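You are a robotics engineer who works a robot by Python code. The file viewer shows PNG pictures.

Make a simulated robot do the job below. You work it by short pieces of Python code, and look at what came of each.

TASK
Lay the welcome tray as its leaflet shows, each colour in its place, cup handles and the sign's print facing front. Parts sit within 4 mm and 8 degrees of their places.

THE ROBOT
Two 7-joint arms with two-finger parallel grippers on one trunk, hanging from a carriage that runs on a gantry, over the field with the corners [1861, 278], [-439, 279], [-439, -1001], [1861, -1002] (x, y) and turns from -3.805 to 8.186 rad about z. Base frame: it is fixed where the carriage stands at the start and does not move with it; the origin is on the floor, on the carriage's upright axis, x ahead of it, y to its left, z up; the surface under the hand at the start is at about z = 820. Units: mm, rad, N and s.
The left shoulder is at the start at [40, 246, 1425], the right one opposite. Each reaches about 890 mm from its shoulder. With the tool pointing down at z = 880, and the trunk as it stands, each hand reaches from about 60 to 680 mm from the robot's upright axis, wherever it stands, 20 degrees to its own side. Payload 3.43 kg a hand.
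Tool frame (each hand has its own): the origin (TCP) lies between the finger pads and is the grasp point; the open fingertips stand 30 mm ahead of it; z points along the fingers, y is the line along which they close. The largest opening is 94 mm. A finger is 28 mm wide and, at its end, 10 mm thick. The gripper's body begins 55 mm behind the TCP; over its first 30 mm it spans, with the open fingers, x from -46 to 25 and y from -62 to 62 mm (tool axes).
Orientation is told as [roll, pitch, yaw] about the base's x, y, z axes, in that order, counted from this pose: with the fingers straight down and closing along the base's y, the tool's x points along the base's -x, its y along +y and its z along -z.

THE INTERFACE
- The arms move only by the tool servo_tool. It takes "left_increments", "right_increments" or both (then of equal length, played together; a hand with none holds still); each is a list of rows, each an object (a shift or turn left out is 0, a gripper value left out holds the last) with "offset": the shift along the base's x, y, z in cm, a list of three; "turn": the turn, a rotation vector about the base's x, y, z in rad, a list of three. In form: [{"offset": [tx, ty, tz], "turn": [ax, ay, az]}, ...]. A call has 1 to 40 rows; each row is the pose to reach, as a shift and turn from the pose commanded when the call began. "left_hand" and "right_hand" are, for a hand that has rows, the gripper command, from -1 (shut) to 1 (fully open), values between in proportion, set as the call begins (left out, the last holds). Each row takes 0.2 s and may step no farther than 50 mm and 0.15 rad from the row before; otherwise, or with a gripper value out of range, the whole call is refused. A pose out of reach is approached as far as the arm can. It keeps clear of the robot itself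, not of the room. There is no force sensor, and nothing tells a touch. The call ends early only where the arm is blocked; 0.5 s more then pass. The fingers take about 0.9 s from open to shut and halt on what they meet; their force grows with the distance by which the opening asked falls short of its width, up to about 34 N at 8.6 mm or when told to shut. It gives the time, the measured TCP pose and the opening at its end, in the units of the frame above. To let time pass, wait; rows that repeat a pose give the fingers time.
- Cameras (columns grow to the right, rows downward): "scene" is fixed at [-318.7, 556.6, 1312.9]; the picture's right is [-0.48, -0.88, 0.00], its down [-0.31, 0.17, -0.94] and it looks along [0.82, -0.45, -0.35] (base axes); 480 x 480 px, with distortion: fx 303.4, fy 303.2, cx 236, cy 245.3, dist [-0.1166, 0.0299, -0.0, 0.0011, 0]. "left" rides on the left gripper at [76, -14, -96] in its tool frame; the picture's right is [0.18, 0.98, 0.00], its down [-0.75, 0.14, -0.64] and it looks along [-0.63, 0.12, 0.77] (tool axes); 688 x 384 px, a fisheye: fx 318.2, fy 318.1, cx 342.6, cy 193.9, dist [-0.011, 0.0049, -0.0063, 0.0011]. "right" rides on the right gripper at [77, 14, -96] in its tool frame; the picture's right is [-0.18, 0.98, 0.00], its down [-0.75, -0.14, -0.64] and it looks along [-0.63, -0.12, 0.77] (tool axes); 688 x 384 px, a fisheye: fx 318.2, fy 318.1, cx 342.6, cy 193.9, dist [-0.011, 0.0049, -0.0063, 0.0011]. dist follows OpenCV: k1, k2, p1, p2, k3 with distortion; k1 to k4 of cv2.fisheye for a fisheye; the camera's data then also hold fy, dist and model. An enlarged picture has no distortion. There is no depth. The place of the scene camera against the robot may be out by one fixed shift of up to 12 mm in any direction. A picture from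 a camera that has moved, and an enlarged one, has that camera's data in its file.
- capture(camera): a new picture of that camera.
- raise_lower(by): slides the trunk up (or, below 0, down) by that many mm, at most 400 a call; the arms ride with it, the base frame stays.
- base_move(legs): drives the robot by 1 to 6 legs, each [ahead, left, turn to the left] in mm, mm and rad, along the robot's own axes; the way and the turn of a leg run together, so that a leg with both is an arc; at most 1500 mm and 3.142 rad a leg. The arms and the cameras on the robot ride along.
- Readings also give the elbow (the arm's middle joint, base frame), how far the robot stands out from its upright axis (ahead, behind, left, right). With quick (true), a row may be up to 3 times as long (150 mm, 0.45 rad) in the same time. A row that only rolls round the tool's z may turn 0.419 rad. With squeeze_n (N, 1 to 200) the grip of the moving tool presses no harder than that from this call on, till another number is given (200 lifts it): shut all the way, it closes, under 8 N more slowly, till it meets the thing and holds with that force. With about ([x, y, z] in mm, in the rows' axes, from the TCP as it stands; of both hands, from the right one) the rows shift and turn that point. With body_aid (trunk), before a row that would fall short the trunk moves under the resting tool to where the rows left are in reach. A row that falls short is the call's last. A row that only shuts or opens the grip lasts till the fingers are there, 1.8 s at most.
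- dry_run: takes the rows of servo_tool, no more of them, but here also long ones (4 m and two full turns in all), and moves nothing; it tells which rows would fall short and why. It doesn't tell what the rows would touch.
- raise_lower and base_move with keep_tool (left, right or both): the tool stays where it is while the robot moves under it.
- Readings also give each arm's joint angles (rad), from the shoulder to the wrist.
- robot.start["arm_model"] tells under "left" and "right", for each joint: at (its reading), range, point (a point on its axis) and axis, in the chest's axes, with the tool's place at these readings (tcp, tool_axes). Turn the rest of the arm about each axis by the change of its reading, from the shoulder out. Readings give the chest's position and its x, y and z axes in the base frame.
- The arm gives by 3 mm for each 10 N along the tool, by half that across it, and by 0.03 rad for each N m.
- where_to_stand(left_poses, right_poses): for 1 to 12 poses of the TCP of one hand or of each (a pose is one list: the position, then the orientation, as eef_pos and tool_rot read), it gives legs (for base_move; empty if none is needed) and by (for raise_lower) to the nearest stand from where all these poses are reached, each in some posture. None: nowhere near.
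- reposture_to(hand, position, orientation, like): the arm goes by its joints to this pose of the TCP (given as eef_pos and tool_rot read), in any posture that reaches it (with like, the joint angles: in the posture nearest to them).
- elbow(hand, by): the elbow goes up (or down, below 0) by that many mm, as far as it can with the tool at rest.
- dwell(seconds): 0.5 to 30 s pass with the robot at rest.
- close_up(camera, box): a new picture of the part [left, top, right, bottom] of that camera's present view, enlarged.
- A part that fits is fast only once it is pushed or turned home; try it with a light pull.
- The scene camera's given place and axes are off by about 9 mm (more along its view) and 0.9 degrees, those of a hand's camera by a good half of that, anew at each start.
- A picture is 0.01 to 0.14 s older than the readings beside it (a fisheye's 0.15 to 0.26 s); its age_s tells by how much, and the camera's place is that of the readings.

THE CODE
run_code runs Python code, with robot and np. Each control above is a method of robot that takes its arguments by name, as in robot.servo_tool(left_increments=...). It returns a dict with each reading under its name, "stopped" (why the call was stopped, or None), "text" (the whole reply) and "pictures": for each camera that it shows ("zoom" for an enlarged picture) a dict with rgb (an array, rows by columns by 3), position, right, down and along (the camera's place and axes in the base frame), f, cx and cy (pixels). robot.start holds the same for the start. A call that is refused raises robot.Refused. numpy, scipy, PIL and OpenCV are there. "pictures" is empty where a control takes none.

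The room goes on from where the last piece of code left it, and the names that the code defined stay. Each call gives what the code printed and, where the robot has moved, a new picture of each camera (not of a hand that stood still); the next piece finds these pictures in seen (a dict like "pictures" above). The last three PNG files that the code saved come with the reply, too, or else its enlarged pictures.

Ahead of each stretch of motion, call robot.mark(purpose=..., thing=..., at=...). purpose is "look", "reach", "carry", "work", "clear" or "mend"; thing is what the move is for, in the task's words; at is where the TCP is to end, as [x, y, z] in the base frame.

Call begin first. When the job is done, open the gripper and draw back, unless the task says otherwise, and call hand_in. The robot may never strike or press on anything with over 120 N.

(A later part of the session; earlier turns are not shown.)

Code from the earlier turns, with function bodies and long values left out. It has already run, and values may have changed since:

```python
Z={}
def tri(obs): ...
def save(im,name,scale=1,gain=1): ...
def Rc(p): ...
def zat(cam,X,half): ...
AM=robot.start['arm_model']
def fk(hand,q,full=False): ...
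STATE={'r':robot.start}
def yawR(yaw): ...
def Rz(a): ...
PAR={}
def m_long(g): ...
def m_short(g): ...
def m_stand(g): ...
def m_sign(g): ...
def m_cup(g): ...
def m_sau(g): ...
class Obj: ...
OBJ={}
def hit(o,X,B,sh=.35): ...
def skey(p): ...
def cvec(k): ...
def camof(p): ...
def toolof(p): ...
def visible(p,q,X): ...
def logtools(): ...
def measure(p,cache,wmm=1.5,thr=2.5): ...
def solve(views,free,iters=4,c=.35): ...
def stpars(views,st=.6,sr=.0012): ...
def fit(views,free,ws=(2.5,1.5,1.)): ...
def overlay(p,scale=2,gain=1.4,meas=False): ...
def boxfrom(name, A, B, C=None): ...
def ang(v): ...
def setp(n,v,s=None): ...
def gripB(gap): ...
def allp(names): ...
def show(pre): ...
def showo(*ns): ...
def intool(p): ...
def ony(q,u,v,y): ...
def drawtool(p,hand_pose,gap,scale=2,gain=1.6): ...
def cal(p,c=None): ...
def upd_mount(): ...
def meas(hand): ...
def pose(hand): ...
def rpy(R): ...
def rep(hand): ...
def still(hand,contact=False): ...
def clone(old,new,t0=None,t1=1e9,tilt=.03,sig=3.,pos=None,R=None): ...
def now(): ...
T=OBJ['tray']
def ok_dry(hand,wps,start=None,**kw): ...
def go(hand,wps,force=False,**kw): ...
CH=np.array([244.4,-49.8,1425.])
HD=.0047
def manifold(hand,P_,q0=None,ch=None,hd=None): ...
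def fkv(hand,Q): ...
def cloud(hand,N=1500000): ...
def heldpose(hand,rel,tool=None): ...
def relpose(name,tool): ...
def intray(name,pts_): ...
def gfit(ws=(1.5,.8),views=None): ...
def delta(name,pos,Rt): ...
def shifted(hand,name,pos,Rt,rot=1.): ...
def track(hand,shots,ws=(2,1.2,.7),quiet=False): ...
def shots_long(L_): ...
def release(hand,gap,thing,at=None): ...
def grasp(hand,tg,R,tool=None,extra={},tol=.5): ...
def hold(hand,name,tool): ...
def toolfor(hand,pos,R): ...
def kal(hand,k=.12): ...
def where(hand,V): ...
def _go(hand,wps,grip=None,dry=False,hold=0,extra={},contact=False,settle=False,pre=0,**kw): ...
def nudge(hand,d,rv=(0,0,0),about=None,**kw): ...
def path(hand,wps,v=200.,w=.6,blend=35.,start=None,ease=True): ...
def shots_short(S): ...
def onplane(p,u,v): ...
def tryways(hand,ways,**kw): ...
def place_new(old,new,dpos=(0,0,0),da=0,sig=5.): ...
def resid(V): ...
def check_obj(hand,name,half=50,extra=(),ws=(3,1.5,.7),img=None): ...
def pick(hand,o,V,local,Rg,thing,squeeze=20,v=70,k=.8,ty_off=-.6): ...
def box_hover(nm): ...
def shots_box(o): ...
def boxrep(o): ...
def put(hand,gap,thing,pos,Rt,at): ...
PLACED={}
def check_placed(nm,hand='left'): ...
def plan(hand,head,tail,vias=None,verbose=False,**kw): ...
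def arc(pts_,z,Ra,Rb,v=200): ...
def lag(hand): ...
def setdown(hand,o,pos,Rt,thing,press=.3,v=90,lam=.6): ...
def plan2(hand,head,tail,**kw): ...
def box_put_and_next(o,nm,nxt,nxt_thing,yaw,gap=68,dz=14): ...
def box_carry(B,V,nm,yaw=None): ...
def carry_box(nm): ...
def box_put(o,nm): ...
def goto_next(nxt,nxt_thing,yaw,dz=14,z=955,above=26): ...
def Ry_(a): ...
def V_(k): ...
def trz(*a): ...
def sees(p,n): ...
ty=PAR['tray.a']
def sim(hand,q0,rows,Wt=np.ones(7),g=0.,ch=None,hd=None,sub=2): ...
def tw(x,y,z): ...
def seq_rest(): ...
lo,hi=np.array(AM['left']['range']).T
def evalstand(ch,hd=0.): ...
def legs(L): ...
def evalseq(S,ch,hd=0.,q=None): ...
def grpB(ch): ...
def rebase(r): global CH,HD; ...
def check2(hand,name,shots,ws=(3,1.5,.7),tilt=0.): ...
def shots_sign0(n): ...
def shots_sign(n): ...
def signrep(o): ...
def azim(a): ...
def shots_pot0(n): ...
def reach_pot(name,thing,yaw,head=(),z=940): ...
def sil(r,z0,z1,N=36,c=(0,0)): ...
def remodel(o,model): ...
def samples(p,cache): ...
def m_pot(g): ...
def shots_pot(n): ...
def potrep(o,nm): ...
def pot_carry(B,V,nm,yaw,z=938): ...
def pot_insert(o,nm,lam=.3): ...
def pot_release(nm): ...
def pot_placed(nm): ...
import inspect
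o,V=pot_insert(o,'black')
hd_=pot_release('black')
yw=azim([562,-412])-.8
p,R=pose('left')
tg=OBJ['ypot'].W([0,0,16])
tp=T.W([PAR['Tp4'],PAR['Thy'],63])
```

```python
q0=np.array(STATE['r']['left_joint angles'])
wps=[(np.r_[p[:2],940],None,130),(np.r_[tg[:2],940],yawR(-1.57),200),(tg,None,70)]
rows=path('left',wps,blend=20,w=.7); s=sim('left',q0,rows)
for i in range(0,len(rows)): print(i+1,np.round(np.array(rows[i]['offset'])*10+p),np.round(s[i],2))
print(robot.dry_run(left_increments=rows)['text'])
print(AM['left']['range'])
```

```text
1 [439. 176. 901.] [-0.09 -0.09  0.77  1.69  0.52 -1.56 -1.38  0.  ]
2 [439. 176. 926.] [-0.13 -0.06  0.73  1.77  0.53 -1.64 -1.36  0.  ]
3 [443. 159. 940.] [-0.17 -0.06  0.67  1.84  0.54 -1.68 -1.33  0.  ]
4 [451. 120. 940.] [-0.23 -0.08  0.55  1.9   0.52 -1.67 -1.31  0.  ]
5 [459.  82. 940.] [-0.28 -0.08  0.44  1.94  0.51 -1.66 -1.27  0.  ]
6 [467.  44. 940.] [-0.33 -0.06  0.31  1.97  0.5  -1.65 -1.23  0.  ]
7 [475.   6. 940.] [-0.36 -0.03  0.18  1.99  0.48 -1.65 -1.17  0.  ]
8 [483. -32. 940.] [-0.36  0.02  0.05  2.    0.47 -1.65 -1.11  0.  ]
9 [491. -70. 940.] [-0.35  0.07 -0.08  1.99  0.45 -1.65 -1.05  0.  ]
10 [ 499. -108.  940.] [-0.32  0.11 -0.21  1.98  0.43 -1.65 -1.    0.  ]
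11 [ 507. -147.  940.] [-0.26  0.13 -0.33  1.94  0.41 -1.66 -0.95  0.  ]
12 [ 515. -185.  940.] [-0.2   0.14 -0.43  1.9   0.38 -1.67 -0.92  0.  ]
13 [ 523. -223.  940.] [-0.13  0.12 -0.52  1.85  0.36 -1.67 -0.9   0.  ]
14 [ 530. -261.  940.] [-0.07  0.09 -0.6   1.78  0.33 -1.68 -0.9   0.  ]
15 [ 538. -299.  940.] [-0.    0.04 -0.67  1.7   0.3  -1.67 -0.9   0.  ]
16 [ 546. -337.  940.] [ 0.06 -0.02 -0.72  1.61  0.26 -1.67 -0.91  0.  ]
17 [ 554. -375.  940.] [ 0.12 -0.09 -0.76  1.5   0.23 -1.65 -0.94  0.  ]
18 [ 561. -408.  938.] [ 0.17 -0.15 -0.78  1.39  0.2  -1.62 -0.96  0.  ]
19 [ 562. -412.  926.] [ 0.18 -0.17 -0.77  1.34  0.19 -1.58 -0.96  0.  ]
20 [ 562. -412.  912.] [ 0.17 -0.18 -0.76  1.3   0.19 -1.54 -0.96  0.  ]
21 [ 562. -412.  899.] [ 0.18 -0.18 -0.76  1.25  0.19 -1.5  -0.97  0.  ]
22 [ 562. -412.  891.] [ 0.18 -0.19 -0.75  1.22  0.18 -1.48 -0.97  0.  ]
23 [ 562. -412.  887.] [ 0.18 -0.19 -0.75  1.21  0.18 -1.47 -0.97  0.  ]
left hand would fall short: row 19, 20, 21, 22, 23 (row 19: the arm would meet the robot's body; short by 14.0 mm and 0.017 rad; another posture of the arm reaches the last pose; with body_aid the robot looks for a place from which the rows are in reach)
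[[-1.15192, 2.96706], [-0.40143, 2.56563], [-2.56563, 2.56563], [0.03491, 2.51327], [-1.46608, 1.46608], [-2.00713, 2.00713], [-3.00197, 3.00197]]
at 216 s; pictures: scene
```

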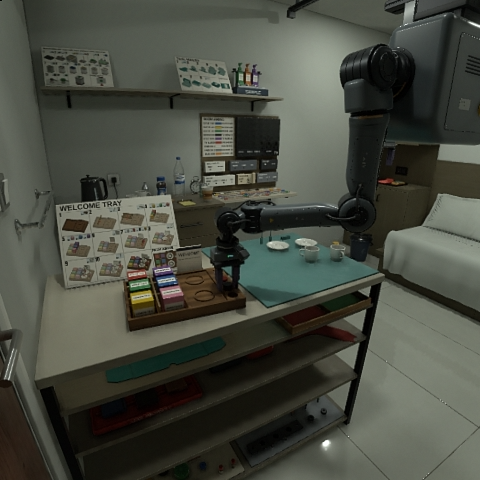

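```python
print([k for k in Z.keys()])
from PIL import Image
ims=[]
for k in ['L109sp','L84sp','R3b','R3a']:
    p_=Z[k]; print(k,p_['rgb'].shape,np.round(p_['position']),np.round(p_['f']))
    im=Image.fromarray(p_['rgb']); ims.append(np.array(im.resize((int(im.width*600/im.height),600))))
save(np.hstack(ims[:2]),'a.png',1,1.5); save(np.hstack(ims[2:]),'b.png',1,1.5)
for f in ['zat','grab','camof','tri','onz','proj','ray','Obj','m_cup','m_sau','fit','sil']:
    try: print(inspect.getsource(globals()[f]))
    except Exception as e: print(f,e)
```

```text
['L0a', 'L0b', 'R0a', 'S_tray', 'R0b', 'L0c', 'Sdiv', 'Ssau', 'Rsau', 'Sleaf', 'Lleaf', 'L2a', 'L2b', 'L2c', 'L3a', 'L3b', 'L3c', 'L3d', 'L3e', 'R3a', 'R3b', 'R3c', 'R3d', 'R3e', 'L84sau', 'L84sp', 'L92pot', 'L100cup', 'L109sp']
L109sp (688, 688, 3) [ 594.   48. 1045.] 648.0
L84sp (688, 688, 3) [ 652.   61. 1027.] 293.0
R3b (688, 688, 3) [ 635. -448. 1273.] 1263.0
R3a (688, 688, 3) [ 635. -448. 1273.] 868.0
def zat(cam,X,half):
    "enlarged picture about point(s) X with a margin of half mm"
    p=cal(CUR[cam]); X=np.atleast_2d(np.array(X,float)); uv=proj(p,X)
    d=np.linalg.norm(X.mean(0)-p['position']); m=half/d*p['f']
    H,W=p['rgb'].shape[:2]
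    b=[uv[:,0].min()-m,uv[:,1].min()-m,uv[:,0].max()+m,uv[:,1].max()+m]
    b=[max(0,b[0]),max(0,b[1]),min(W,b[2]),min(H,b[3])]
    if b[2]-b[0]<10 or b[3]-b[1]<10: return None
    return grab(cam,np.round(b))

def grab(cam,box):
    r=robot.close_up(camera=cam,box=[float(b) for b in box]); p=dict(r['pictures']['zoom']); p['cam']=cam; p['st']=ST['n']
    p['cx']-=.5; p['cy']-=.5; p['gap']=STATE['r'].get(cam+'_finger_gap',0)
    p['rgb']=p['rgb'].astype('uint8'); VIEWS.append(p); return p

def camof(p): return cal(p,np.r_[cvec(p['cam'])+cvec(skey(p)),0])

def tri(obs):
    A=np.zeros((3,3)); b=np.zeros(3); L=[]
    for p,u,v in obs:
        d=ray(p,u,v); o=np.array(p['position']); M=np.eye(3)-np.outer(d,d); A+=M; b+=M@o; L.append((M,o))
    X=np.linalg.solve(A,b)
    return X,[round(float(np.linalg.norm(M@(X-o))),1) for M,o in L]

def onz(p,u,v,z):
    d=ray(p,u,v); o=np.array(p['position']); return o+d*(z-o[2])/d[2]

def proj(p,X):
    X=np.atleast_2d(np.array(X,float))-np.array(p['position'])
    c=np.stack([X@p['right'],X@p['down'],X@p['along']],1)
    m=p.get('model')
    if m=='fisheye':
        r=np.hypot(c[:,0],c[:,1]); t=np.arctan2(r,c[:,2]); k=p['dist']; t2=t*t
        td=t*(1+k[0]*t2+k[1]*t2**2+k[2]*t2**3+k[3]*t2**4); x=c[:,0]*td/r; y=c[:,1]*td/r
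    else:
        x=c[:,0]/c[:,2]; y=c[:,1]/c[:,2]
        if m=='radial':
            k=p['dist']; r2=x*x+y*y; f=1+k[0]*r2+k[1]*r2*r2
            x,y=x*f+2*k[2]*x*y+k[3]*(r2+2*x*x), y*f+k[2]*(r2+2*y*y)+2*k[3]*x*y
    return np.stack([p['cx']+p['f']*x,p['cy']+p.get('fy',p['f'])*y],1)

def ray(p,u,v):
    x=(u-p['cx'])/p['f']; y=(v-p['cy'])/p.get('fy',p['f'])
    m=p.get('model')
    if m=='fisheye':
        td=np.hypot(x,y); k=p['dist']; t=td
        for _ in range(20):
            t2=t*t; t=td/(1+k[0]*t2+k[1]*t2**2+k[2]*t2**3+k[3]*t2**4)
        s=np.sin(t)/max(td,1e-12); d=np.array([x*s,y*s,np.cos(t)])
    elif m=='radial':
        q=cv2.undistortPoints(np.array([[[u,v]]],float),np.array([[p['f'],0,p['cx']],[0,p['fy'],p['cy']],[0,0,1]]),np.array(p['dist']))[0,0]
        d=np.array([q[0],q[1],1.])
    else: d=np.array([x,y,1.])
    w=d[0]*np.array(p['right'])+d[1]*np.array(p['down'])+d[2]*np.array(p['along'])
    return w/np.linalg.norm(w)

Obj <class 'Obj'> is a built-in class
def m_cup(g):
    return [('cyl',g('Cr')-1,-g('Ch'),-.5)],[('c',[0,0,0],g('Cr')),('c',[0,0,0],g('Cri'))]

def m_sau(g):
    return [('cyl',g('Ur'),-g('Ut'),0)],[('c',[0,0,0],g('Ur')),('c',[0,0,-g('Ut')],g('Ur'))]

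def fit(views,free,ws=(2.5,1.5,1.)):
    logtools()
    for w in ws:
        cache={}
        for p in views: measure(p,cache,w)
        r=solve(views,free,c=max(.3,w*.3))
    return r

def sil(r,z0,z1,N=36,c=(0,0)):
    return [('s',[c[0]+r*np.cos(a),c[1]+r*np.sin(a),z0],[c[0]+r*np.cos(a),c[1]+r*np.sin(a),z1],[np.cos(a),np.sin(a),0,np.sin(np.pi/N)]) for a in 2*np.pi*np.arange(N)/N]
at 216 s; pictures: a.png, b.png
```

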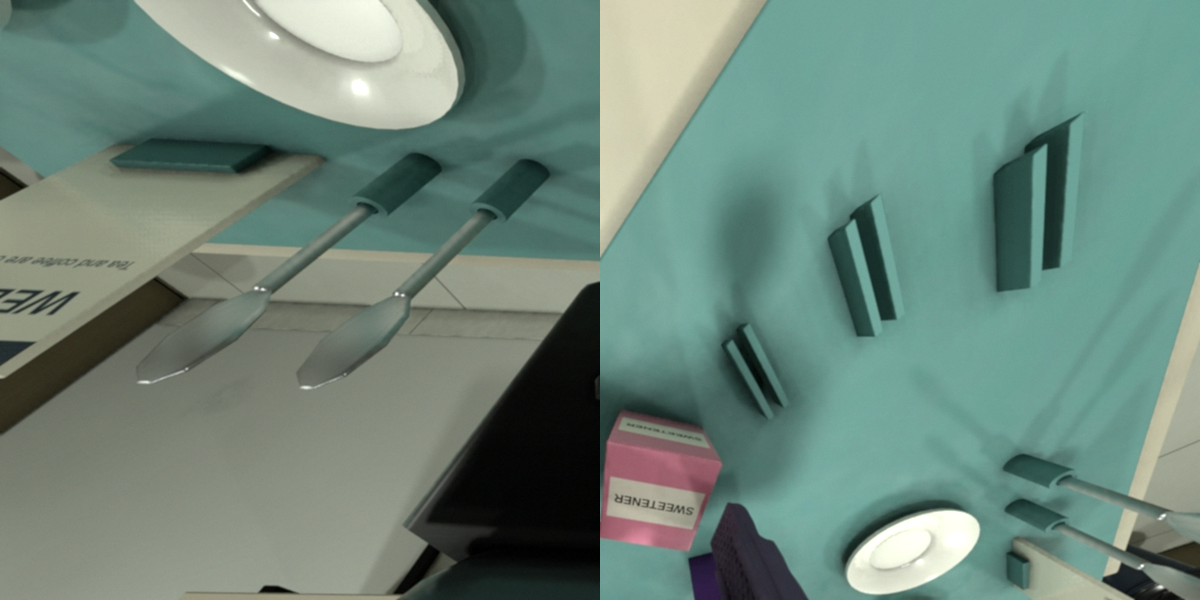

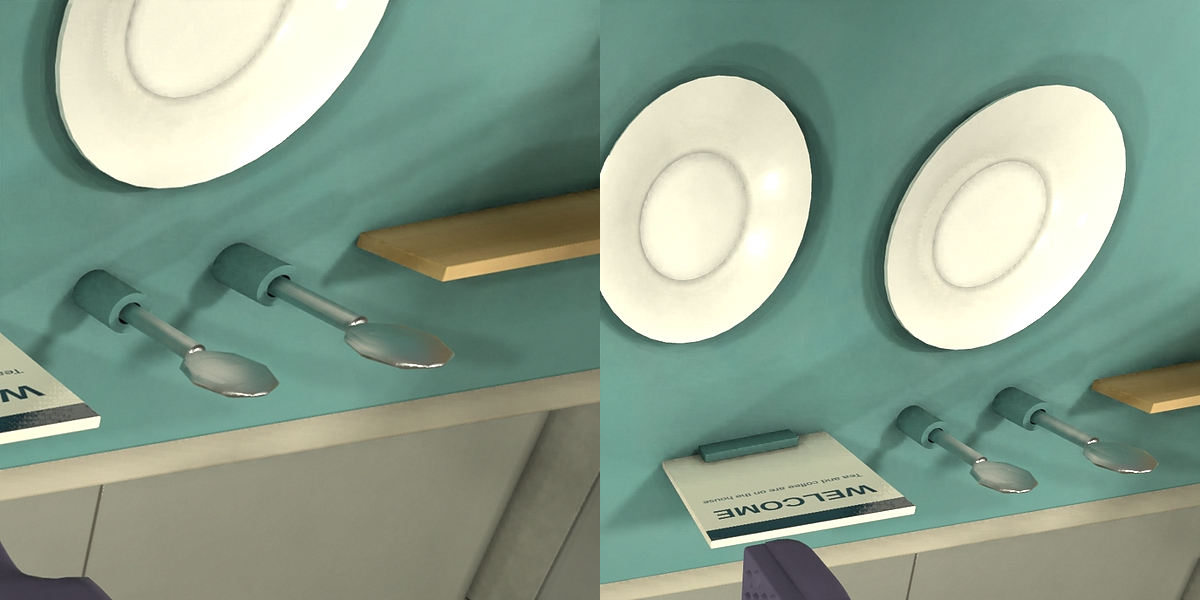

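```python
k=688/600
def cam_(p_):
    try: return camof(p_)
    except Exception as e: print('nocal',e); return p_
A_=cam_(Z['L109sp']); B_=cam_(Z['R3b'])
for nm,a,b in [('hold R',(372,207),(128,314)),('neck R',(261,290),(195,349)),('tip R',(141,381),(272,392)),('hold L',(490,212),(276,286)),('neck L',(402,294),(356,320)),('tip L',(303,387),(449,362))]:
    X,r=tri([(A_,a[0]*k,a[1]*k),(B_,b[0]*k,b[1]*k)]); print(nm,np.round(X,1),r)
for k_ in ['sau1','sau2','cup1','cup2','ypot']: print(k_,np.round(OBJ[k_].pose()[0],1))
print({k_:round(PAR[k_],2) for k_ in ['Cr','Cri','Ch','Ur','Ut']})
s1=zat('scene',[[533,-248,860],[495,-353,860]],60); save(overlay(s1,1,1.3),'a.png')
s2=zat('scene',[[802,-175,880],[802,-220,880],[715,-213,840],[686,-351,840]],50); save(overlay(s2,1,1.3),'b.png')
```

```text
hold R [ 801.4 -231.7  856.2] [0.3, 0.3]
neck R [ 799.4 -231.7  901.5] [0.3, 0.3]
tip R [ 798.6 -229.6  939.6] [1.1, 1.1]
hold L [ 801. -182.  856.] [0.5, 0.5]
neck L [ 799.6 -182.3  900.5] [0.2, 0.2]
tip L [ 798.9 -180.7  939.5] [1.0, 1.0]
sau1 [ 715.1 -213.5  844.3]
sau2 [ 686.1 -351.5  844.3]
cup1 [ 533.7 -248.1  883.7]
cup2 [ 495.1 -353.4  882.7]
ypot [ 562.1 -412.4  871.2]
{'Cr': np.float64(29.85), 'Cri': np.float64(26.8), 'Ch': np.float64(56.0), 'Ur': np.float64(49.96), 'Ut': np.float64(3.58)}
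at 216 s; pictures: a.png, b.png
```

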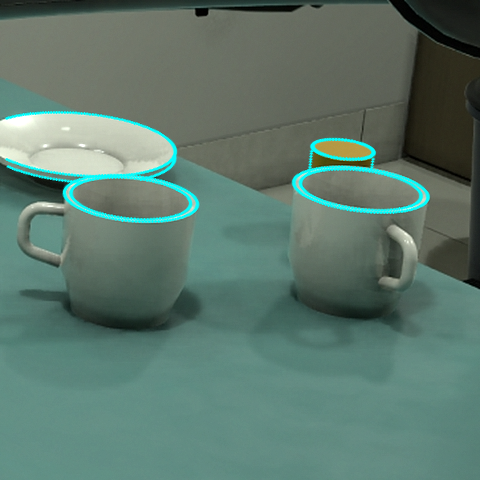

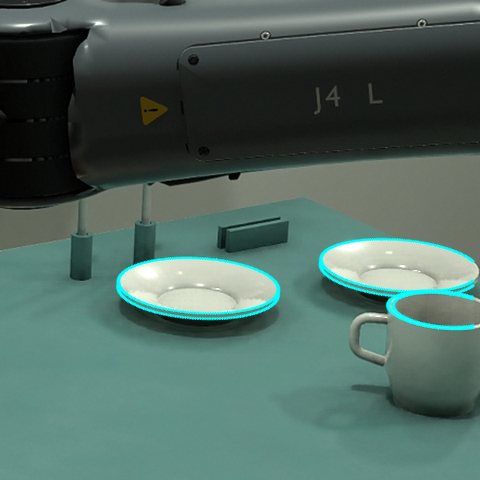

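```python
def evalseq2(S,ch,hd=0.,q=None,start=None):
    ch=np.array(ch,float); q=np.array(STATE['r']['left_joint angles'] if q is None else q); Rb=Rz(hd); x,R=fk('left',q); st=(Rb@x+ch,Rb@R); out=[]; worst=9
    for k,w_ in enumerate(S):
        rows=path('left',[w_],start=st,v=240,w=.75,ease=False); s=sim('left',q,rows,hd=hd,sub=1); q=s[-1,:7]; st=(np.array(w_[0],float),st[1] if w_[1] is None else w_[1])
        mg=np.minimum(s[:,:7]-lo,hi-s[:,:7]); mg[:,1]=s[:,1]+np.where(s[:,2]<0,.12,.25)
        cam=np.maximum(s[:,5]+1.79,np.maximum(-.65-s[:,6],s[:,6]-.2)); m=np.c_[mg,cam].min(0); m[3]=min(m[3],s[:,3].min()-.55)
        if s[:,7].max()>1: m[0]=-1
        if m.min()<.06: out.append('%d.%d:j%d %.2f'%(k//6,k%6,m.argmin()+1,m.min()))
        worst=min(worst,m.min())
    return round(worst,2),out,q
def seqfor(ch,hd):
    sh=np.array(ch[:2])+Rz(hd)[:2,:2]@[40,246]; az=lambda a: float(np.arctan2(a[1]-sh[1],a[0]-sh[0]))
    L=[]; a=np.array([562,-412]); L.append((a,T.W([PAR['Tp4'],PAR['Thy'],0]),886,887,960,az(a)-.8,ty))
    for a,b in (((715,-213),'Tr1'),((686,-351),'Tr2')):
        y=az(a)-.6; L.append((np.array(a)-35*np.array([np.cos(y),np.sin(y)]),T.W([PAR[b]-35,PAR['Try'],0]),866,888,945,y,ty))
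    L.append((np.array([534,-248]),T.W([PAR['Tr1'],PAR['Try'],0]),893,922,955,-2.3,ty))
    L.append((np.array([495,-353]),T.W([PAR['Tr2'],PAR['Try'],0]),893,922,955,-.15,ty))
    L.append((np.array([800,-182]),T.W([PAR['Ts1'],PAR['Thy'],0]),920,922,972,-1.57,ty-1.57))
    L.append((np.array([800,-232]),T.W([PAR['Ts2'],PAR['Thy'],0]),920,922,972,-1.57,ty-1.57))
    return legs(L)
import time; t0=time.time()
res=[]
for cx in (179,240,300,350):
  for cy in (-330,-400,-470):
    for hd in (0,-.25,.25):
        ch=[cx,cy,CH[2]]; w_,out,q=evalseq2(seqfor(ch,hd),ch,hd); res.append((w_,cx,cy,hd,out))
  print(time.time()-t0)
for r_ in sorted(res,key=lambda r:-r[0])[:16]: print(r_)
```

```text
2.8708481788635254
5.479454278945923
8.274887084960938
10.684324979782104
(np.float64(-0.24), 240, -400, 0.25, ['0.0:j2 0.04', '0.1:j2 0.00', '0.2:j2 0.03', '1.0:j2 0.04', '1.1:j2 -0.07', '1.2:j2 -0.02', '2.0:j2 -0.05', '2.1:j2 -0.15', '2.2:j2 -0.10', '2.3:j2 0.04', '4.0:j8 0.01', '4.2:j8 0.00', '4.3:j8 0.00', '5.0:j2 -0.15', '5.1:j2 -0.17', '5.2:j2 -0.17', '5.3:j2 -0.07', '6.0:j2 -0.22', '6.1:j2 -0.24', '6.2:j2 -0.24', '6.3:j2 -0.14', '6.4:j7 0.00', '6.5:j7 0.02'])
(np.float64(-1.0), 179, -330, 0, ['0.0:j2 -0.04', '0.1:j2 -0.09', '0.2:j2 -0.07', '0.3:j2 0.06', '1.0:j2 0.05', '1.1:j2 -0.06', '1.2:j2 -0.01', '2.0:j2 -0.09', '2.1:j2 -0.18', '2.2:j2 -0.14', '2.3:j2 -0.00', '4.0:j8 -0.01', '4.1:j2 0.01', '4.2:j8 -0.01', '4.3:j1 -1.00', '4.4:j1 -1.00', '4.5:j1 -1.00', '5.0:j2 -0.09', '5.1:j4 -0.14', '5.2:j2 -0.11', '5.3:j2 -0.03', '5.4:j7 0.01', '5.5:j7 0.04', '6.0:j2 -0.18', '6.1:j1 -1.00', '6.2:j1 -1.00', '6.3:j1 -1.00', '6.4:j1 -1.00', '6.5:j7 0.04'])
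(np.float64(-1.0), 179, -330, -0.25, ['0.1:j2 0.04', '0.3:j2 0.02', '2.1:j2 -0.06', '2.2:j2 0.01', '4.0:j8 -0.01', '4.2:j8 -0.03', '4.3:j1 -1.00', '4.4:j5 0.05', '4.5:j1 -1.00', '5.0:j5 0.02', '5.3:j7 0.03', '5.4:j1 -1.00', '5.5:j7 0.03', '6.1:j2 0.03', '6.2:j2 0.03', '6.3:j1 -1.00', '6.4:j1 -1.00', '6.5:j7 0.04'])
(np.float64(-1.0), 179, -330, 0.25, ['0.0:j2 -0.21', '0.1:j2 -0.26', '0.2:j2 -0.23', '0.3:j2 -0.09', '1.0:j2 -0.14', '1.1:j2 -0.20', '1.2:j2 -0.18', '1.3:j2 -0.07', '2.0:j1 -1.00', '2.1:j1 -1.00', '2.2:j1 -1.00', '2.3:j2 -0.10', '3.4:j4 0.06', '4.0:j8 -0.03', '4.1:j2 -0.12', '4.2:j8 -0.04', '4.3:j1 -1.00', '5.0:j1 -1.00', '5.1:j1 -1.00', '5.2:j1 -1.00', '5.3:j1 -1.00', '5.4:j1 -1.00', '5.5:j4 0.05', '6.0:j1 -1.00', '6.1:j2 -0.27', '6.2:j2 -0.28', '6.3:j1 -1.00', '6.4:j4 0.01'])
(np.float64(-1.0), 179, -400, 0, ['0.1:j2 0.02', '0.2:j2 0.05', '1.1:j2 -0.01', '1.2:j2 0.04', '2.0:j2 0.01', '2.1:j2 -0.10', '2.2:j2 -0.05', '4.0:j8 0.00', '4.2:j8 -0.02', '4.3:j8 -0.02', '5.0:j5 0.02', '5.1:j4 -0.06', '5.3:j1 -1.00', '5.4:j1 -1.00', '5.5:j7 0.01', '6.0:j2 -0.09', '6.1:j4 -0.13', '6.2:j4 0.01', '6.3:j1 -1.00', '6.4:j1 -1.00', '6.5:j7 0.02'])
(np.float64(-1.0), 179, -400, -0.25, ['0.3:j2 0.03', '2.1:j2 -0.01', '4.0:j8 0.02', '4.2:j8 -0.01', '4.3:j1 -1.00', '4.5:j5 0.03', '5.0:j1 -1.00', '5.3:j1 -1.00', '5.4:j1 -1.00', '5.5:j7 0.02', '6.3:j1 -1.00', '6.4:j1 -1.00', '6.5:j7 0.02'])
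(np.float64(-1.0), 179, -400, 0.25, ['0.0:j2 -0.07', '0.1:j2 -0.12', '0.2:j2 -0.09', '0.3:j2 0.02', '1.0:j2 -0.07', '1.1:j2 -0.13', '1.2:j2 -0.11', '1.3:j2 -0.01', '2.0:j2 -0.18', '2.1:j2 -0.26', '2.2:j2 -0.22', '2.3:j2 -0.09', '4.0:j8 -0.00', '4.1:j2 -0.02', '4.2:j8 -0.01', '4.3:j8 -0.03', '5.0:j1 -1.00', '5.1:j1 -1.00', '5.2:j1 -1.00', '5.3:j2 -0.03', '6.0:j2 -0.18', '6.1:j1 -1.00', '6.2:j1 -1.00', '6.3:j1 -1.00', '6.4:j1 -1.00', '6.5:j1 -1.00'])
(np.float64(-1.0), 179, -470, 0, ['2.1:j2 -0.05', '2.2:j2 0.01', '4.0:j8 -0.00', '4.2:j8 -0.03', '4.3:j1 -1.00', '5.1:j4 -0.08', '5.2:j4 0.05', '5.3:j1 -1.00', '5.4:j7 0.00', '5.5:j7 0.00', '6.1:j4 -0.05', '6.3:j1 -1.00', '6.4:j1 -1.00', '6.5:j7 0.00'])
(np.float64(-1.0), 179, -470, -0.25, ['4.0:j8 0.04', '4.2:j8 -0.01', '4.3:j1 -1.00', '5.3:j1 -1.00', '5.4:j1 -1.00', '5.5:j7 0.00', '6.3:j1 -1.00', '6.4:j1 -1.00', '6.5:j7 0.01'])
(np.float64(-1.0), 179, -470, 0.25, ['0.0:j2 0.03', '0.1:j2 -0.02', '0.2:j2 0.01', '1.0:j2 -0.01', '1.1:j2 -0.07', '1.2:j2 -0.05', '1.3:j2 0.04', '1.4:j1 -1.00', '1.5:j1 -1.00', '2.0:j2 -0.05', '2.1:j2 -0.07', '2.2:j2 -0.06', '2.3:j2 0.01', '3.0:j2 0.01', '3.2:j2 0.00', '3.3:j2 0.01', '3.4:j4 -0.22', '3.5:j1 -1.00', '4.0:j1 -1.00', '5.0:j1 -1.00', '5.1:j1 -1.00', '5.2:j1 -1.00', '5.3:j2 0.04', '6.0:j2 -0.08', '6.1:j4 -0.24', '6.2:j1 -1.00', '6.3:j2 -0.02'])
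(np.float64(-1.0), 240, -330, 0, ['0.0:j2 0.04', '0.1:j2 0.00', '0.2:j2 0.03', '0.4:j2 0.03', '1.1:j2 -0.01', '1.2:j2 0.06', '2.0:j2 0.01', '2.1:j2 -0.10', '2.2:j2 -0.05', '4.0:j8 0.01', '4.2:j8 -0.01', '4.3:j1 -1.00', '4.4:j1 -1.00', '4.5:j1 -1.00', '5.0:j2 -0.00', '5.1:j2 -0.08', '5.2:j2 -0.05', '5.4:j7 0.00', '5.5:j7 0.04', '6.0:j2 -0.08', '6.1:j2 -0.15', '6.2:j2 -0.12', '6.3:j1 -1.00', '6.4:j1 -1.00', '6.5:j7 0.05'])
(np.float64(-1.0), 240, -330, -0.25, ['0.3:j1 -1.00', '0.4:j2 0.03', '0.5:j2 0.04', '1.0:j2 0.03', '1.1:j2 0.03', '2.1:j2 -0.01', '3.0:j2 -0.03', '3.5:j1 -1.00', '4.0:j1 -1.00', '4.2:j8 0.00', '4.3:j1 -1.00', '4.4:j5 0.04', '4.5:j1 -1.00', '5.0:j5 0.02', '5.3:j1 -1.00', '5.4:j1 -1.00', '5.5:j7 0.04', '6.1:j2 0.05', '6.3:j1 -1.00', '6.4:j1 -1.00', '6.5:j7 0.04'])
(np.float64(-1.0), 240, -330, 0.25, ['0.0:j2 -0.09', '0.1:j2 -0.13', '0.2:j2 -0.11', '0.3:j2 0.02', '1.0:j2 -0.03', '1.1:j2 -0.12', '1.2:j2 -0.08', '1.3:j2 0.04', '2.0:j2 -0.16', '2.1:j2 -0.25', '2.2:j2 -0.21', '2.3:j2 -0.06', '4.0:j8 0.01', '4.1:j2 0.02', '4.2:j8 0.01', '4.3:j8 -0.01', '5.0:j2 -0.25', '5.1:j2 -0.27', '5.2:j2 -0.27', '5.3:j2 -0.17', '6.0:j1 -1.00', '6.1:j1 -1.00', '6.2:j1 -1.00', '6.3:j1 -1.00', '6.4:j1 -1.00', '6.5:j7 0.00'])
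(np.float64(-1.0), 240, -400, 0, ['1.1:j2 0.02', '2.1:j2 -0.03', '2.2:j2 0.04', '4.0:j8 0.03', '4.2:j8 0.01', '4.3:j1 -1.00', '4.5:j1 -1.00', '5.0:j1 -1.00', '5.1:j2 -0.03', '5.2:j2 0.01', '5.3:j1 -1.00', '5.4:j1 -1.00', '5.5:j7 0.02', '6.0:j2 0.01', '6.1:j2 -0.07', '6.2:j2 -0.04', '6.3:j1 -1.00', '6.4:j1 -1.00', '6.5:j7 0.03'])
(np.float64(-1.0), 240, -400, -0.25, ['0.3:j2 -0.15', '2.1:j2 0.03', '3.0:j2 -0.06', '4.0:j5 0.03', '4.2:j8 0.04', '4.3:j1 -1.00', '4.5:j5 0.00', '5.0:j1 -1.00', '5.3:j1 -1.00', '5.4:j1 -1.00', '5.5:j7 0.02', '6.3:j1 -1.00', '6.4:j1 -1.00', '6.5:j7 0.03'])
(np.float64(-1.0), 240, -470, 0, ['2.1:j2 0.01', '4.0:j8 0.05', '4.2:j8 0.03', '4.3:j1 -1.00', '5.3:j1 -1.00', '5.4:j1 -1.00', '5.5:j7 0.01', '6.1:j2 0.01', '6.2:j2 0.05', '6.3:j1 -1.00', '6.4:j1 -1.00', '6.5:j7 0.01'])
at 216 s; pictures: none, as the robot has not moved
```

```python
def seqfor(ch,hd,ys=1.57):
    sh=np.array(ch[:2])+Rz(hd)[:2,:2]@[40,246]; az=lambda a: float(np.arctan2(a[1]-sh[1],a[0]-sh[0]))
    L=[]; a=np.array([562,-412]); L.append((a,T.W([PAR['Tp4'],PAR['Thy'],0]),886,887,960,az(a)-.8,ty))
    for a,b in (((715,-213),'Tr1'),((686,-351),'Tr2')):
        y=az(a)-.6; L.append((np.array(a)-35*np.array([np.cos(y),np.sin(y)]),T.W([PAR[b]-35,PAR['Try'],0]),866,888,945,y,ty))
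    L.append((np.array([534,-248]),T.W([PAR['Tr1'],PAR['Try'],0]),893,922,955,-2.3,ty))
    L.append((np.array([495,-353]),T.W([PAR['Tr2'],PAR['Try'],0]),893,922,955,-.15,ty))
    L.append((np.array([800,-182]),T.W([PAR['Ts1'],PAR['Thy'],0]),920,922,972,ys,ty+ys))
    L.append((np.array([800,-232]),T.W([PAR['Ts2'],PAR['Thy'],0]),920,922,972,ys,ty+ys))
    return legs(L)
def showseq(S,ch,hd):
    ch=np.array(ch,float); q=np.array(STATE['r']['left_joint angles']); Rb=Rz(hd); x,R=fk('left',q); st=(Rb@x+ch,Rb@R)
    for k,w_ in enumerate(S):
        rows=path('left',[w_],start=st,v=240,w=.75,ease=False); s=sim('left',q,rows,hd=hd,sub=3); q=s[-1,:7]; st=(np.array(w_[0],float),st[1] if w_[1] is None else w_[1])
        if k%6 in(0,1,3,4): print(k//6,k%6,np.round(w_[0]),np.round(q,2),'err %.2f'%s[:,7].max(),'minj2 %.2f'%s[:,1].min(),'cam %.2f'%np.maximum(s[:,5]+1.79,np.maximum(-.65-s[:,6],s[:,6]-.2)).min())
ch=[240,-460,CH[2]]; showseq(seqfor(ch,-.05),ch,-.05)
```

```text
0 0 [ 562 -412  960] [-0.1   0.15 -0.69  1.89  0.32 -1.73 -1.  ] err 0.00 minj2 -0.15 cam 0.35
0 1 [ 562 -412  886] [-0.14  0.08 -0.63  1.68  0.31 -1.52 -1.05] err 0.00 minj2 0.08 cam 0.38
0 3 [398. 180. 960.] [-0.07  0.11  1.16  1.63  0.68 -1.74 -1.89] err 0.00 minj2 -0.18 cam 0.36
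0 4 [398. 180. 887.] [ 0.07  0.08  1.29  1.41  0.63 -1.5  -1.97] err 0.00 minj2 0.08 cam 1.28
1 0 [ 686. -193.  945.] [ 0.04  0.08 -0.1   1.63  0.73 -1.7  -1.17] err 0.00 minj2 -0.00 cam 0.52
1 1 [ 686. -193.  866.] [ 0.07 -0.08  0.08  1.39  0.64 -1.43 -1.25] err 0.00 minj2 -0.08 cam 0.57
1 3 [517. 248. 945.] [ 0.2   0.36  1.05  1.16  0.56 -1.57 -1.71] err 0.00 minj2 0.08 cam 0.59
1 4 [517. 248. 888.] [ 0.27  0.37  1.14  0.95  0.49 -1.37 -1.7 ] err 0.00 minj2 0.36 cam 1.05
2 0 [ 665. -323.  945.] [ 0.04  0.07 -0.42  1.67  0.65 -1.7  -1.11] err 0.00 minj2 0.04 cam 0.46
2 1 [ 665. -323.  866.] [ 0.02 -0.08 -0.26  1.42  0.58 -1.44 -1.19] err 0.00 minj2 -0.08 cam 0.51
2 3 [405. 259. 945.] [ 0.07  0.32  1.26  1.28  0.62 -1.61 -1.95] err 0.00 minj2 -0.04 cam 0.50
2 4 [405. 259. 888.] [ 0.15  0.33  1.36  1.09  0.55 -1.42 -1.97] err 0.00 minj2 0.32 cam 1.32
3 0 [ 534 -248  955] [-0.45  0.04 -0.08  2.1   0.02 -1.66 -2.18] err 0.00 minj2 -0.23 cam 1.37
3 1 [ 534 -248  893] [-0.43  0.03 -0.08  1.92  0.02 -1.49 -2.19] err 0.00 minj2 0.03 cam 1.54
3 3 [551. 244. 955.] [ 0.25  0.39  0.97  1.11  0.62 -1.57 -1.69] err 0.00 minj2 -0.12 cam 1.04
3 4 [551. 244. 922.] [ 0.29  0.39  1.02  1.    0.58 -1.46 -1.7 ] err 0.00 minj2 0.39 cam 1.05
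4 0 [ 495 -353  955] [-0.18  0.39 -0.88  2.06  0.9  -1.7  -0.06] err 0.00 minj2 0.04 cam 0.09
4 1 [ 495 -353  893] [-0.32  0.17 -0.67  1.87  0.86 -1.48 -0.28] err 0.00 minj2 0.17 cam 0.19
4 3 [440. 256. 955.] [ 0.1   0.35  1.15  1.25  0.76 -1.63 -1.99] err 0.00 minj2 -0.05 cam 0.12
4 4 [440. 256. 922.] [ 0.16  0.34  1.22  1.15  0.71 -1.51 -2.01] err 0.00 minj2 0.34 cam 1.36
5 0 [ 800 -182  972] [ 0.57 -0.03 -0.    1.    1.42 -1.55  0.22] err 1.65 minj2 -0.03 cam -0.09
5 1 [ 800 -182  920] [ 0.56 -0.13  0.25  0.92  1.11 -1.3   0.38] err 0.00 minj2 -0.13 cam 0.38
5 3 [582. 160. 972.] [ 0.19  0.37  0.62  1.25  1.31 -1.76 -0.48] err 5.10 minj2 0.09 cam -0.07
5 4 [582. 160. 922.] [ 0.34  0.24  0.88  1.12  1.15 -1.45 -0.52] err 0.00 minj2 0.24 cam 0.19
6 0 [ 800 -232  972] [ 0.55 -0.06 -0.12  1.02  1.38 -1.58  0.38] err 0.39 minj2 -0.06 cam -0.11
6 1 [ 800 -232  920] [ 0.53 -0.17  0.14  0.94  1.09 -1.32  0.51] err 0.00 minj2 -0.17 cam 0.36
6 3 [553. 163. 972.] [ 0.11  0.38  0.62  1.3   1.38 -1.81 -0.55] err 3.45 minj2 0.07 cam -0.13
6 4 [553. 163. 922.] [ 0.3   0.24  0.91  1.17  1.22 -1.47 -0.64] err 0.00 minj2 0.24 cam 0.15
at 216 s; pictures: none, as the robot has not moved
```

```python
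def evalseq2(S,ch,hd=0.,q=None):
    ch=np.array(ch,float); q=np.array(STATE['r']['left_joint angles'] if q is None else q); Rb=Rz(hd); x,R=fk('left',q); st=(Rb@x+ch,Rb@R); out=[]; worst=9
    for k,w_ in enumerate(S):
        rows=path('left',[w_],start=st,v=240,w=.75,ease=False); s=sim('left',q,rows,hd=hd,sub=2); q=s[-1,:7]; st=(np.array(w_[0],float),st[1] if w_[1] is None else w_[1])
        mg=np.minimum(s[:,:7]-lo,hi-s[:,:7]); mg[:,1]=s[:,1]+np.where(s[:,0]>0,.15,.28)
        cam=np.maximum(s[:,5]+1.79,np.maximum(-.65-s[:,6],s[:,6]-.2)); m=np.c_[mg,cam].min(0); m[3]=min(m[3],s[:,3].min()-.55)
        if s[:,7].max()>3: m[0]=-1
        if m.min()<.08: out.append('%d.%d:j%d %.2f'%(k//6,k%6,m.argmin()+1,m.min()))
        worst=min(worst,m.min())
    return round(float(worst),2),out,q
res=[]
for cx in (179,215,250,285):
  for cy in (-400,-440,-480,-520):
    for hd in (HD,-.15,.12):
        ch=[cx,cy,CH[2]]; w_,out,q=evalseq2(seqfor(ch,hd)[:30],ch,hd); res.append((w_,cx,cy,round(hd,2),out))
for r_ in sorted(res,key=lambda r:-r[0])[:14]: print(r_)
```

```text
(0.07, 250, -480, -0.01, ['1.1:j2 0.07', '2.1:j2 0.07', '3.0:j2 0.08'])
(0.07, 285, -480, 0.12, ['1.1:j2 0.07'])
(0.06, 250, -440, -0.01, ['1.1:j2 0.07', '2.1:j2 0.06', '3.0:j2 0.07', '4.0:j8 0.08', '4.2:j8 0.07'])
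(0.06, 285, -440, 0.12, ['1.1:j2 0.07', '2.1:j2 0.06', '4.2:j8 0.08'])
(0.04, 179, -440, -0.15, ['2.1:j2 0.04', '4.0:j8 0.04', '4.2:j8 0.04', '4.3:j8 0.05'])
(0.04, 179, -480, -0.15, ['2.1:j2 0.05', '4.0:j8 0.05', '4.2:j8 0.04', '4.3:j8 0.06'])
(0.04, 215, -400, -0.15, ['0.3:j2 0.05', '1.1:j2 0.07', '2.1:j2 0.04', '3.0:j2 0.04', '4.0:j8 0.05', '4.2:j8 0.05', '4.3:j8 0.07'])
(0.04, 215, -440, -0.15, ['0.3:j2 0.07', '1.1:j2 0.07', '2.1:j2 0.06', '3.0:j2 0.04', '4.0:j8 0.07', '4.2:j8 0.07'])
(0.04, 215, -480, -0.01, ['1.1:j2 0.07', '2.1:j2 0.04', '4.0:j8 0.06', '4.2:j8 0.05', '4.3:j8 0.07'])
(0.04, 215, -480, -0.15, ['1.1:j2 0.08', '2.1:j2 0.06', '3.0:j2 0.04'])
(0.04, 250, -400, -0.01, ['0.4:j2 0.07', '1.1:j2 0.06', '2.1:j2 0.04', '3.0:j2 0.07', '4.0:j8 0.05', '4.2:j8 0.05', '4.3:j8 0.08'])
(0.04, 250, -480, 0.12, ['1.1:j2 0.05', '2.1:j2 0.04', '4.0:j8 0.07', '4.2:j8 0.06'])
(0.04, 285, -400, 0.12, ['1.1:j2 0.06', '2.1:j2 0.04', '4.0:j8 0.06', '4.2:j8 0.06'])
(0.04, 285, -520, 0.12, ['1.1:j2 0.07', '1.4:j4 0.04'])
at 216 s; pictures: none, as the robot has not moved
```

```python
r=robot.capture(camera='right'); p_=r['pictures']['right']; print(np.round(p_['position']),np.round(p_['along'],2)); save(p_['rgb'].astype('uint8'),'a.png',1.5,1.3)
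print({k:v for k,v in STATE['r'].items() if k not in('pictures','text')})
r=robot.close_up(camera='scene',box=[280,60,480,300]); save(r['pictures']['zoom']['rgb'].astype('uint8'),'b.png',1.5,1.5)
```

```text
[ 561. -736. 1313.] [ 0.63 -0.13 -0.77]
{'stopped': None, 'time': 215.7, 'left_eef_pos': [440.3, 176.5, 888.0], 'left_tool_rot': [0.0, 0.001, -0.106], 'left_finger_gap': 41.6, 'left_joint angles': [-0.07, -0.103, 0.796, 1.651, 0.504, -1.522, -1.396], 'left_elbow': [223.3, -97.1, 1120.3], 'right_eef_pos': [637.6, -751.2, 1217.5], 'right_tool_rot': [0.0, 0.002, -0.012], 'right_finger_gap': 94.0, 'right_joint angles': [-0.733, 2.278, 0.384, 1.829, -0.981, 0.37, 2.335], 'right_elbow': [386.3, -829.2, 1617.9], "left joints allow a turn about the tool's z of": [4.363, -6.283], 'trunk travel left (down, up)': [-697.0, 84.0], 'robot x, y, heading': [176.3, -329.9, -0.014], 'stands out': [518.0, 94.0, 560.0, 580.0], 'chest position': [178.9, -330.3, 1465.0], 'chest axes': [[0.9999, -0.0125, 0.0], [0.0125, 0.9999, 0.0], [0.0, 0.0, 1.0]]}
at 216 s; pictures: a.png, b.png
```

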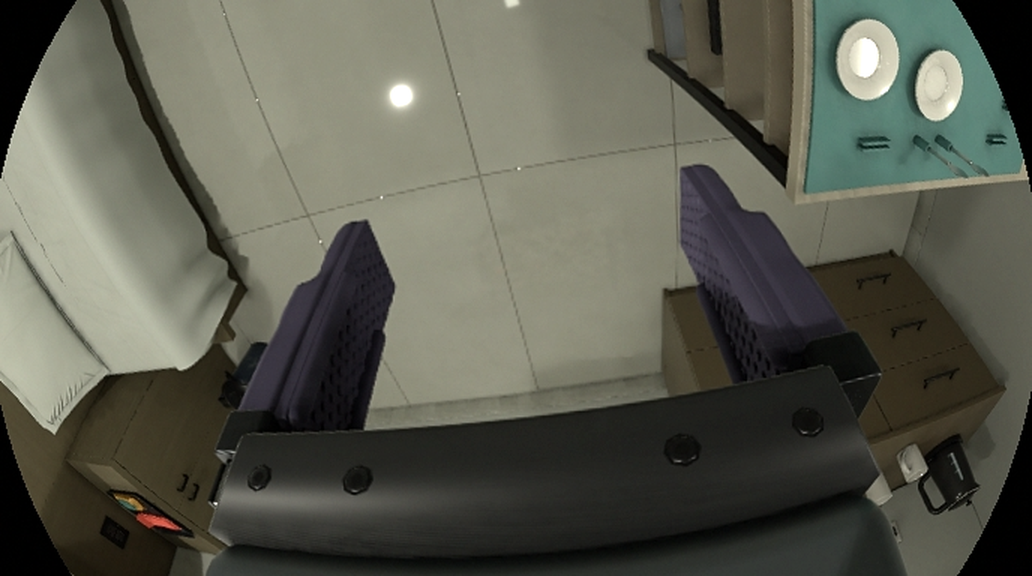

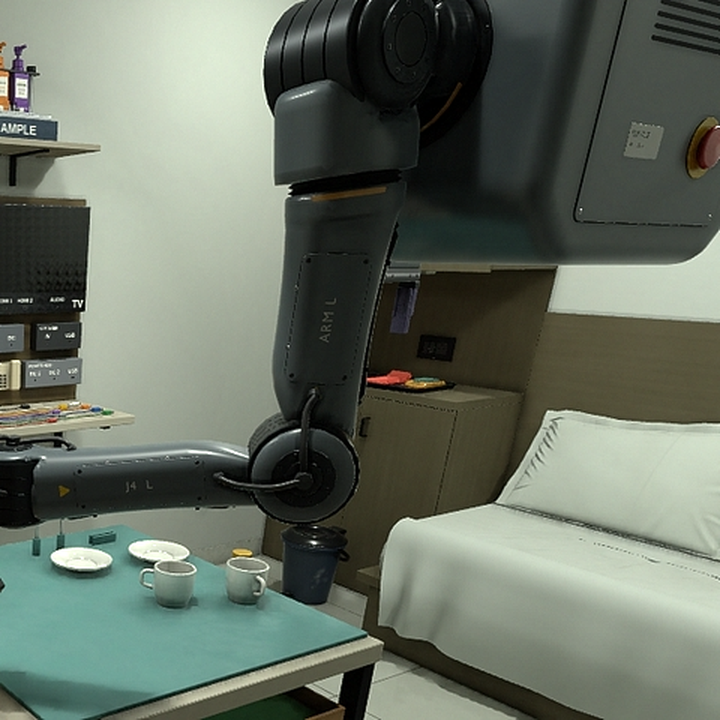

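```python
p,R=pose('left'); tg=OBJ['ypot'].W([0,0,16])
robot.mark(purpose='clear',thing='black pot',at=[float(p[0]),float(p[1]),945.])
go('left',[(np.r_[p[:2],945],None,130)])
pot_placed_black=PLACED['black']
robot.mark(purpose='reach',thing='yellow pot',at=list(map(float,tg)))
r=robot.base_move(legs=[[73,-139,0]]); print(r['stopped']); rebase(r)
yw=azim([562,-412])-.8; print(yw)
B,V=reach_pot('ypot','yellow pot',yw,[],z=945)
```

```text
t 217.2 left meas [441.7 176.2 944.3] [ 0.0003  0.0013 -0.1051] aim [439.7 176.1 944.9] gap 41.6 q [-0.15 -0.04  0.71  1.82  0.53 -1.7  -1.32]
None
chest [ 252.3 -476.7 1463.8] -0.008699780508967879
t 219.3 left meas [510.9  30.9 944.9] [ 0.0002  0.0015 -0.1018] aim [510.9  30.9 944.9] gap 41.6 q [-0.15 -0.04  0.71  1.82  0.53 -1.7  -1.32]
-1.3946189618057572
way 0 200
t 224.0 left meas [ 561.4 -412.2  909.1] [ 0.0016 -0.0033 -1.3951] aim [ 562.  -412.4  909.2] gap 41.6 q [-0.17  0.12 -0.62  1.79  0.19 -1.58 -0.94]
ypot^154 (445, 0.083) moved [-0.21  0.51  1.05] [0. 0. 0.]
{'ypot^154': (141, 0.12), 'cup1': (10, 0.15), 'cup2': (188, 0.08), 'sau2': (106, 0.07)}
seen-aim [-0.35  0.96  0.2 ] [-0.0015 -0.0048 -0.0011]
at 224 s; pictures: scene, right, left, a.png
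```

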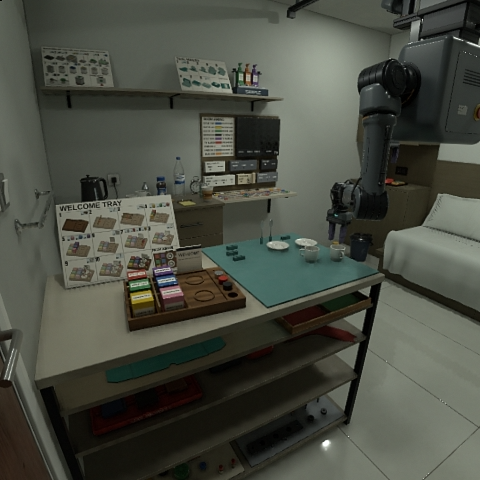

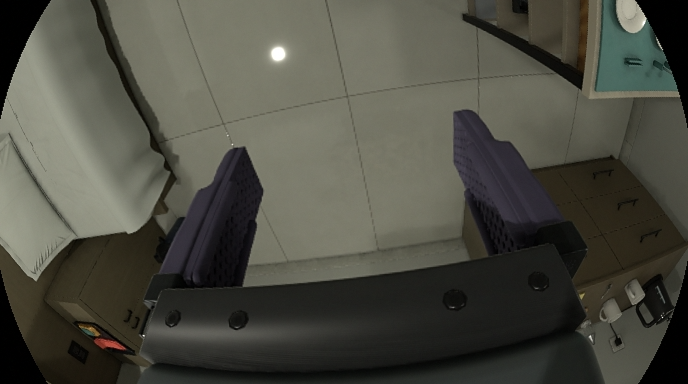

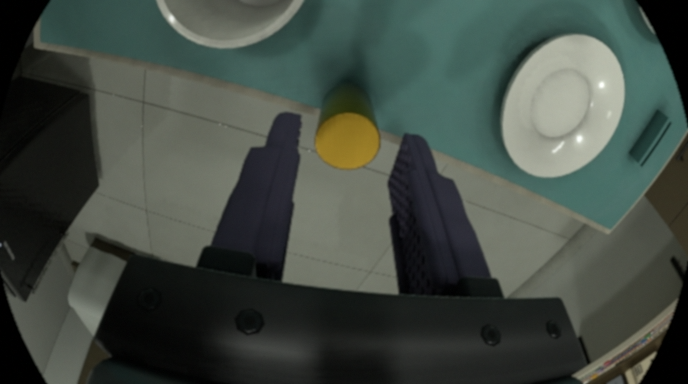

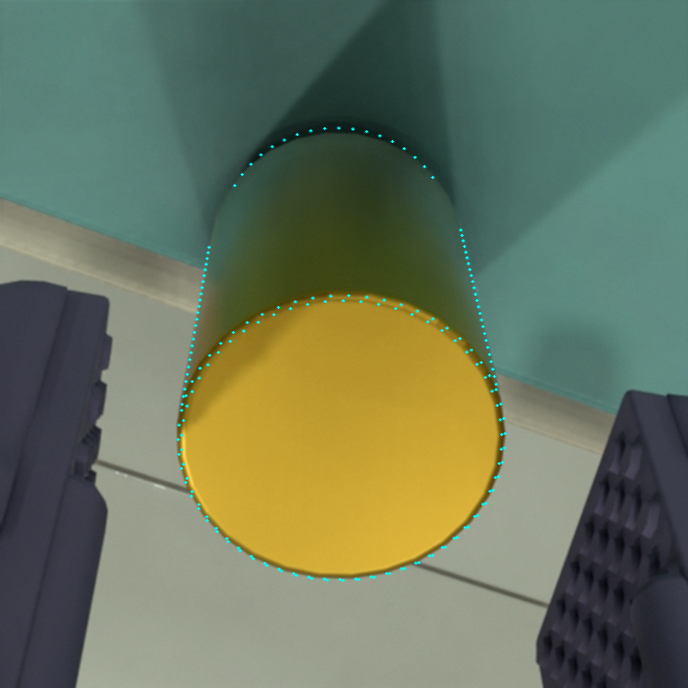

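```python
pot_placed('black')
Z['L154sau']=zat('left',[OBJ['sau2'].W([0,0,-5])],62)
Z['S154cup1']=zat('scene',[[533,-248,857]],55); Z['S154cup2']=zat('scene',[[495,-353,857]],55); Z['S154sau']=zat('scene',[[715,-213,840]],60); Z['S154sp']=zat('scene',[[800,-205,885]],65)
o,V=pot_carry(B,V,'ypot',yw,z=964)
```

```text
black top in tray [ -47.64 -136.74   18.64]
t 224.8 left meas [ 563.2 -411.3  889.3] [-0.0058  0.0032 -1.3944] aim [ 562.7 -412.6  888.1] gap 41.6 q [-0.16  0.1  -0.61  1.72  0.18 -1.53 -0.95]
t 226.0 left meas [ 563.3 -411.2  889.5] [-0.0057  0.002  -1.3944] aim [ 562.7 -412.6  888.1] gap 28.6 q [-0.16  0.1  -0.61  1.72  0.18 -1.53 -0.95]
way 0 200
t 231.9 left meas [398.4 181.1 918.8] [-0.0042 -0.0009 -0.1021] aim [398.1 180.5 918.2] gap 28.6 q [ 0.03  0.12  1.23  1.48  0.5  -1.6  -1.83]
(4738, 0.14) in hand [-0.42 -0.61 17.21] slip [-0.42 -0.01  1.21] [-0.0164 -0.029   0.007 ] stn [-0.01 -0.61 -0.22]
ypot^154~158 bottom, top in tray [[-88.2, -136.63, 2.52], [-89.44, -137.21, 46.91]] hole -89.9 -137.82
seen-aim [0.04 0.59 0.59] [-0.0029  0.0012  0.0033]
{'tray': (3784, 0.15), 'ypot^154~158': (206, 0.12), 'black!': (8, 0.12), 'long4': (10, 0.2), 'pink!': (347, 0.11), 'sh2!': (32, 0.08), 'yellow2!': (83, 0.24), 'rpot!': (19, 0.09), 'silver!': (15, 0.21), 'blue!': (95, 0.05), 'purple!': (70, 0.04), 'sh1!': (4, 0.11), 'sign!': (65, 0.16)}
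at 232 s; pictures: scene, left, a.png
```

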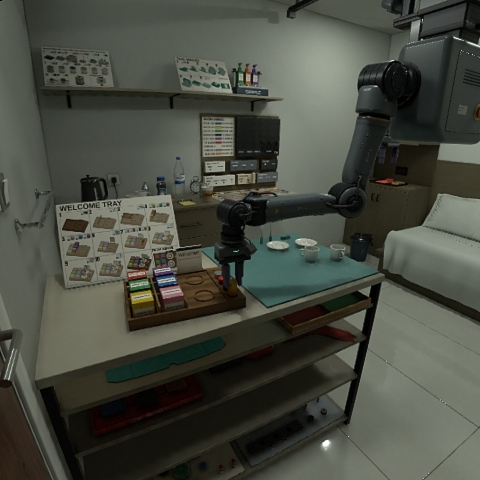

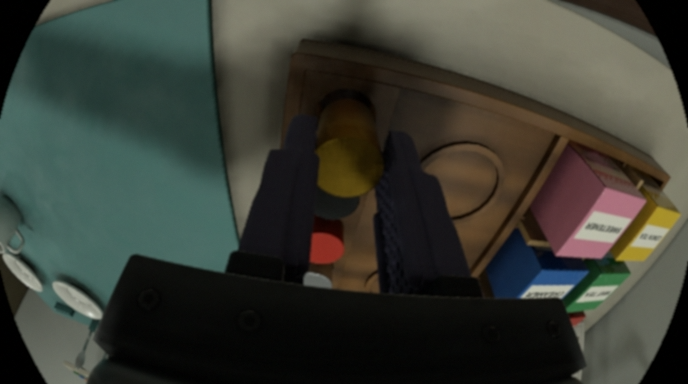

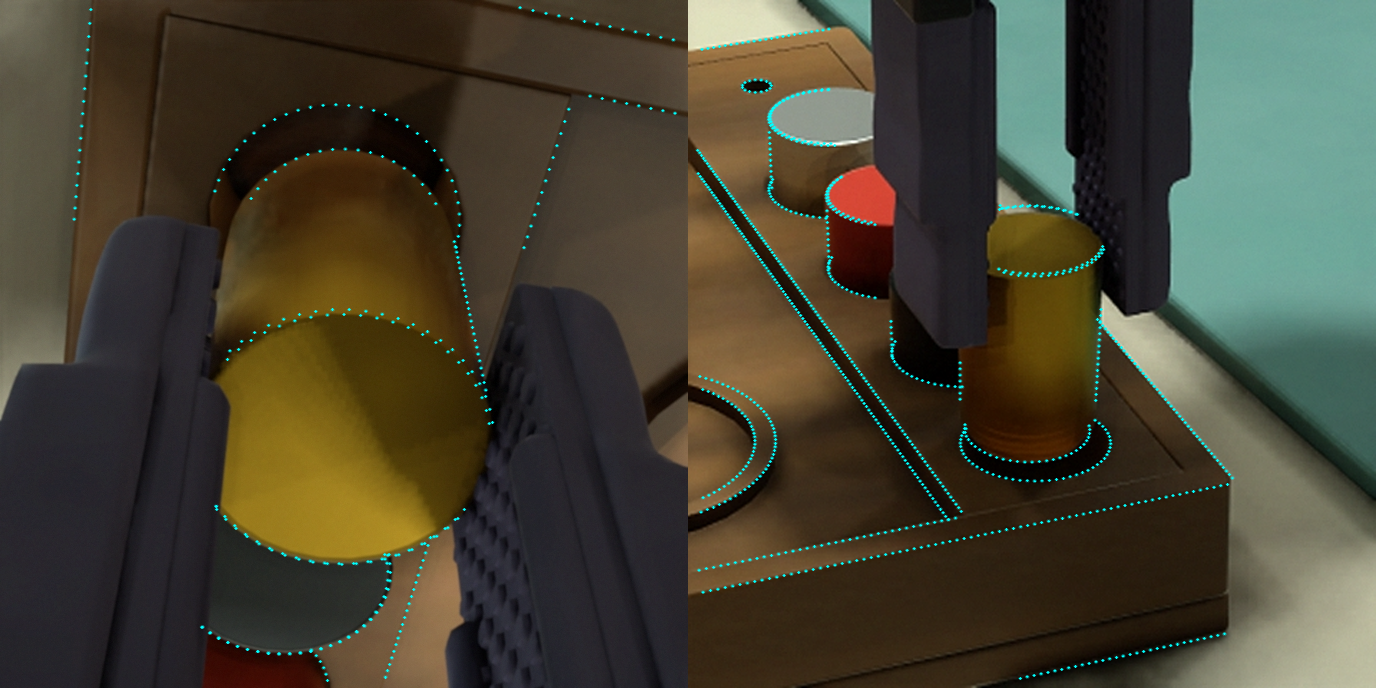

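```python
o,V=pot_insert(o,'ypot')
```

```text
t 233.9 left meas [395.9 180.3 891.4] [-0.0061  0.0001 -0.1025] aim [396.3 179.7 889.7] gap 28.6 q [ 0.06  0.11  1.28  1.4   0.47 -1.52 -1.84]
(3731, 0.143) in hand [-1.18 -0.1  18.8 ] slip [-0.76  0.51  1.59] [ 0.0073 -0.008   0.0015] stn [ 0.06  0.34 -1.26]
ypot^154~160 bottom, top in tray [[-89.1, -137.62, -25.91], [-90.69, -137.73, 18.47]] hole -89.9 -137.82
seen-aim [-0.28  0.63  2.25] [-0.006   0.0015  0.0027]
at 234 s; pictures: scene, left, a.png
```

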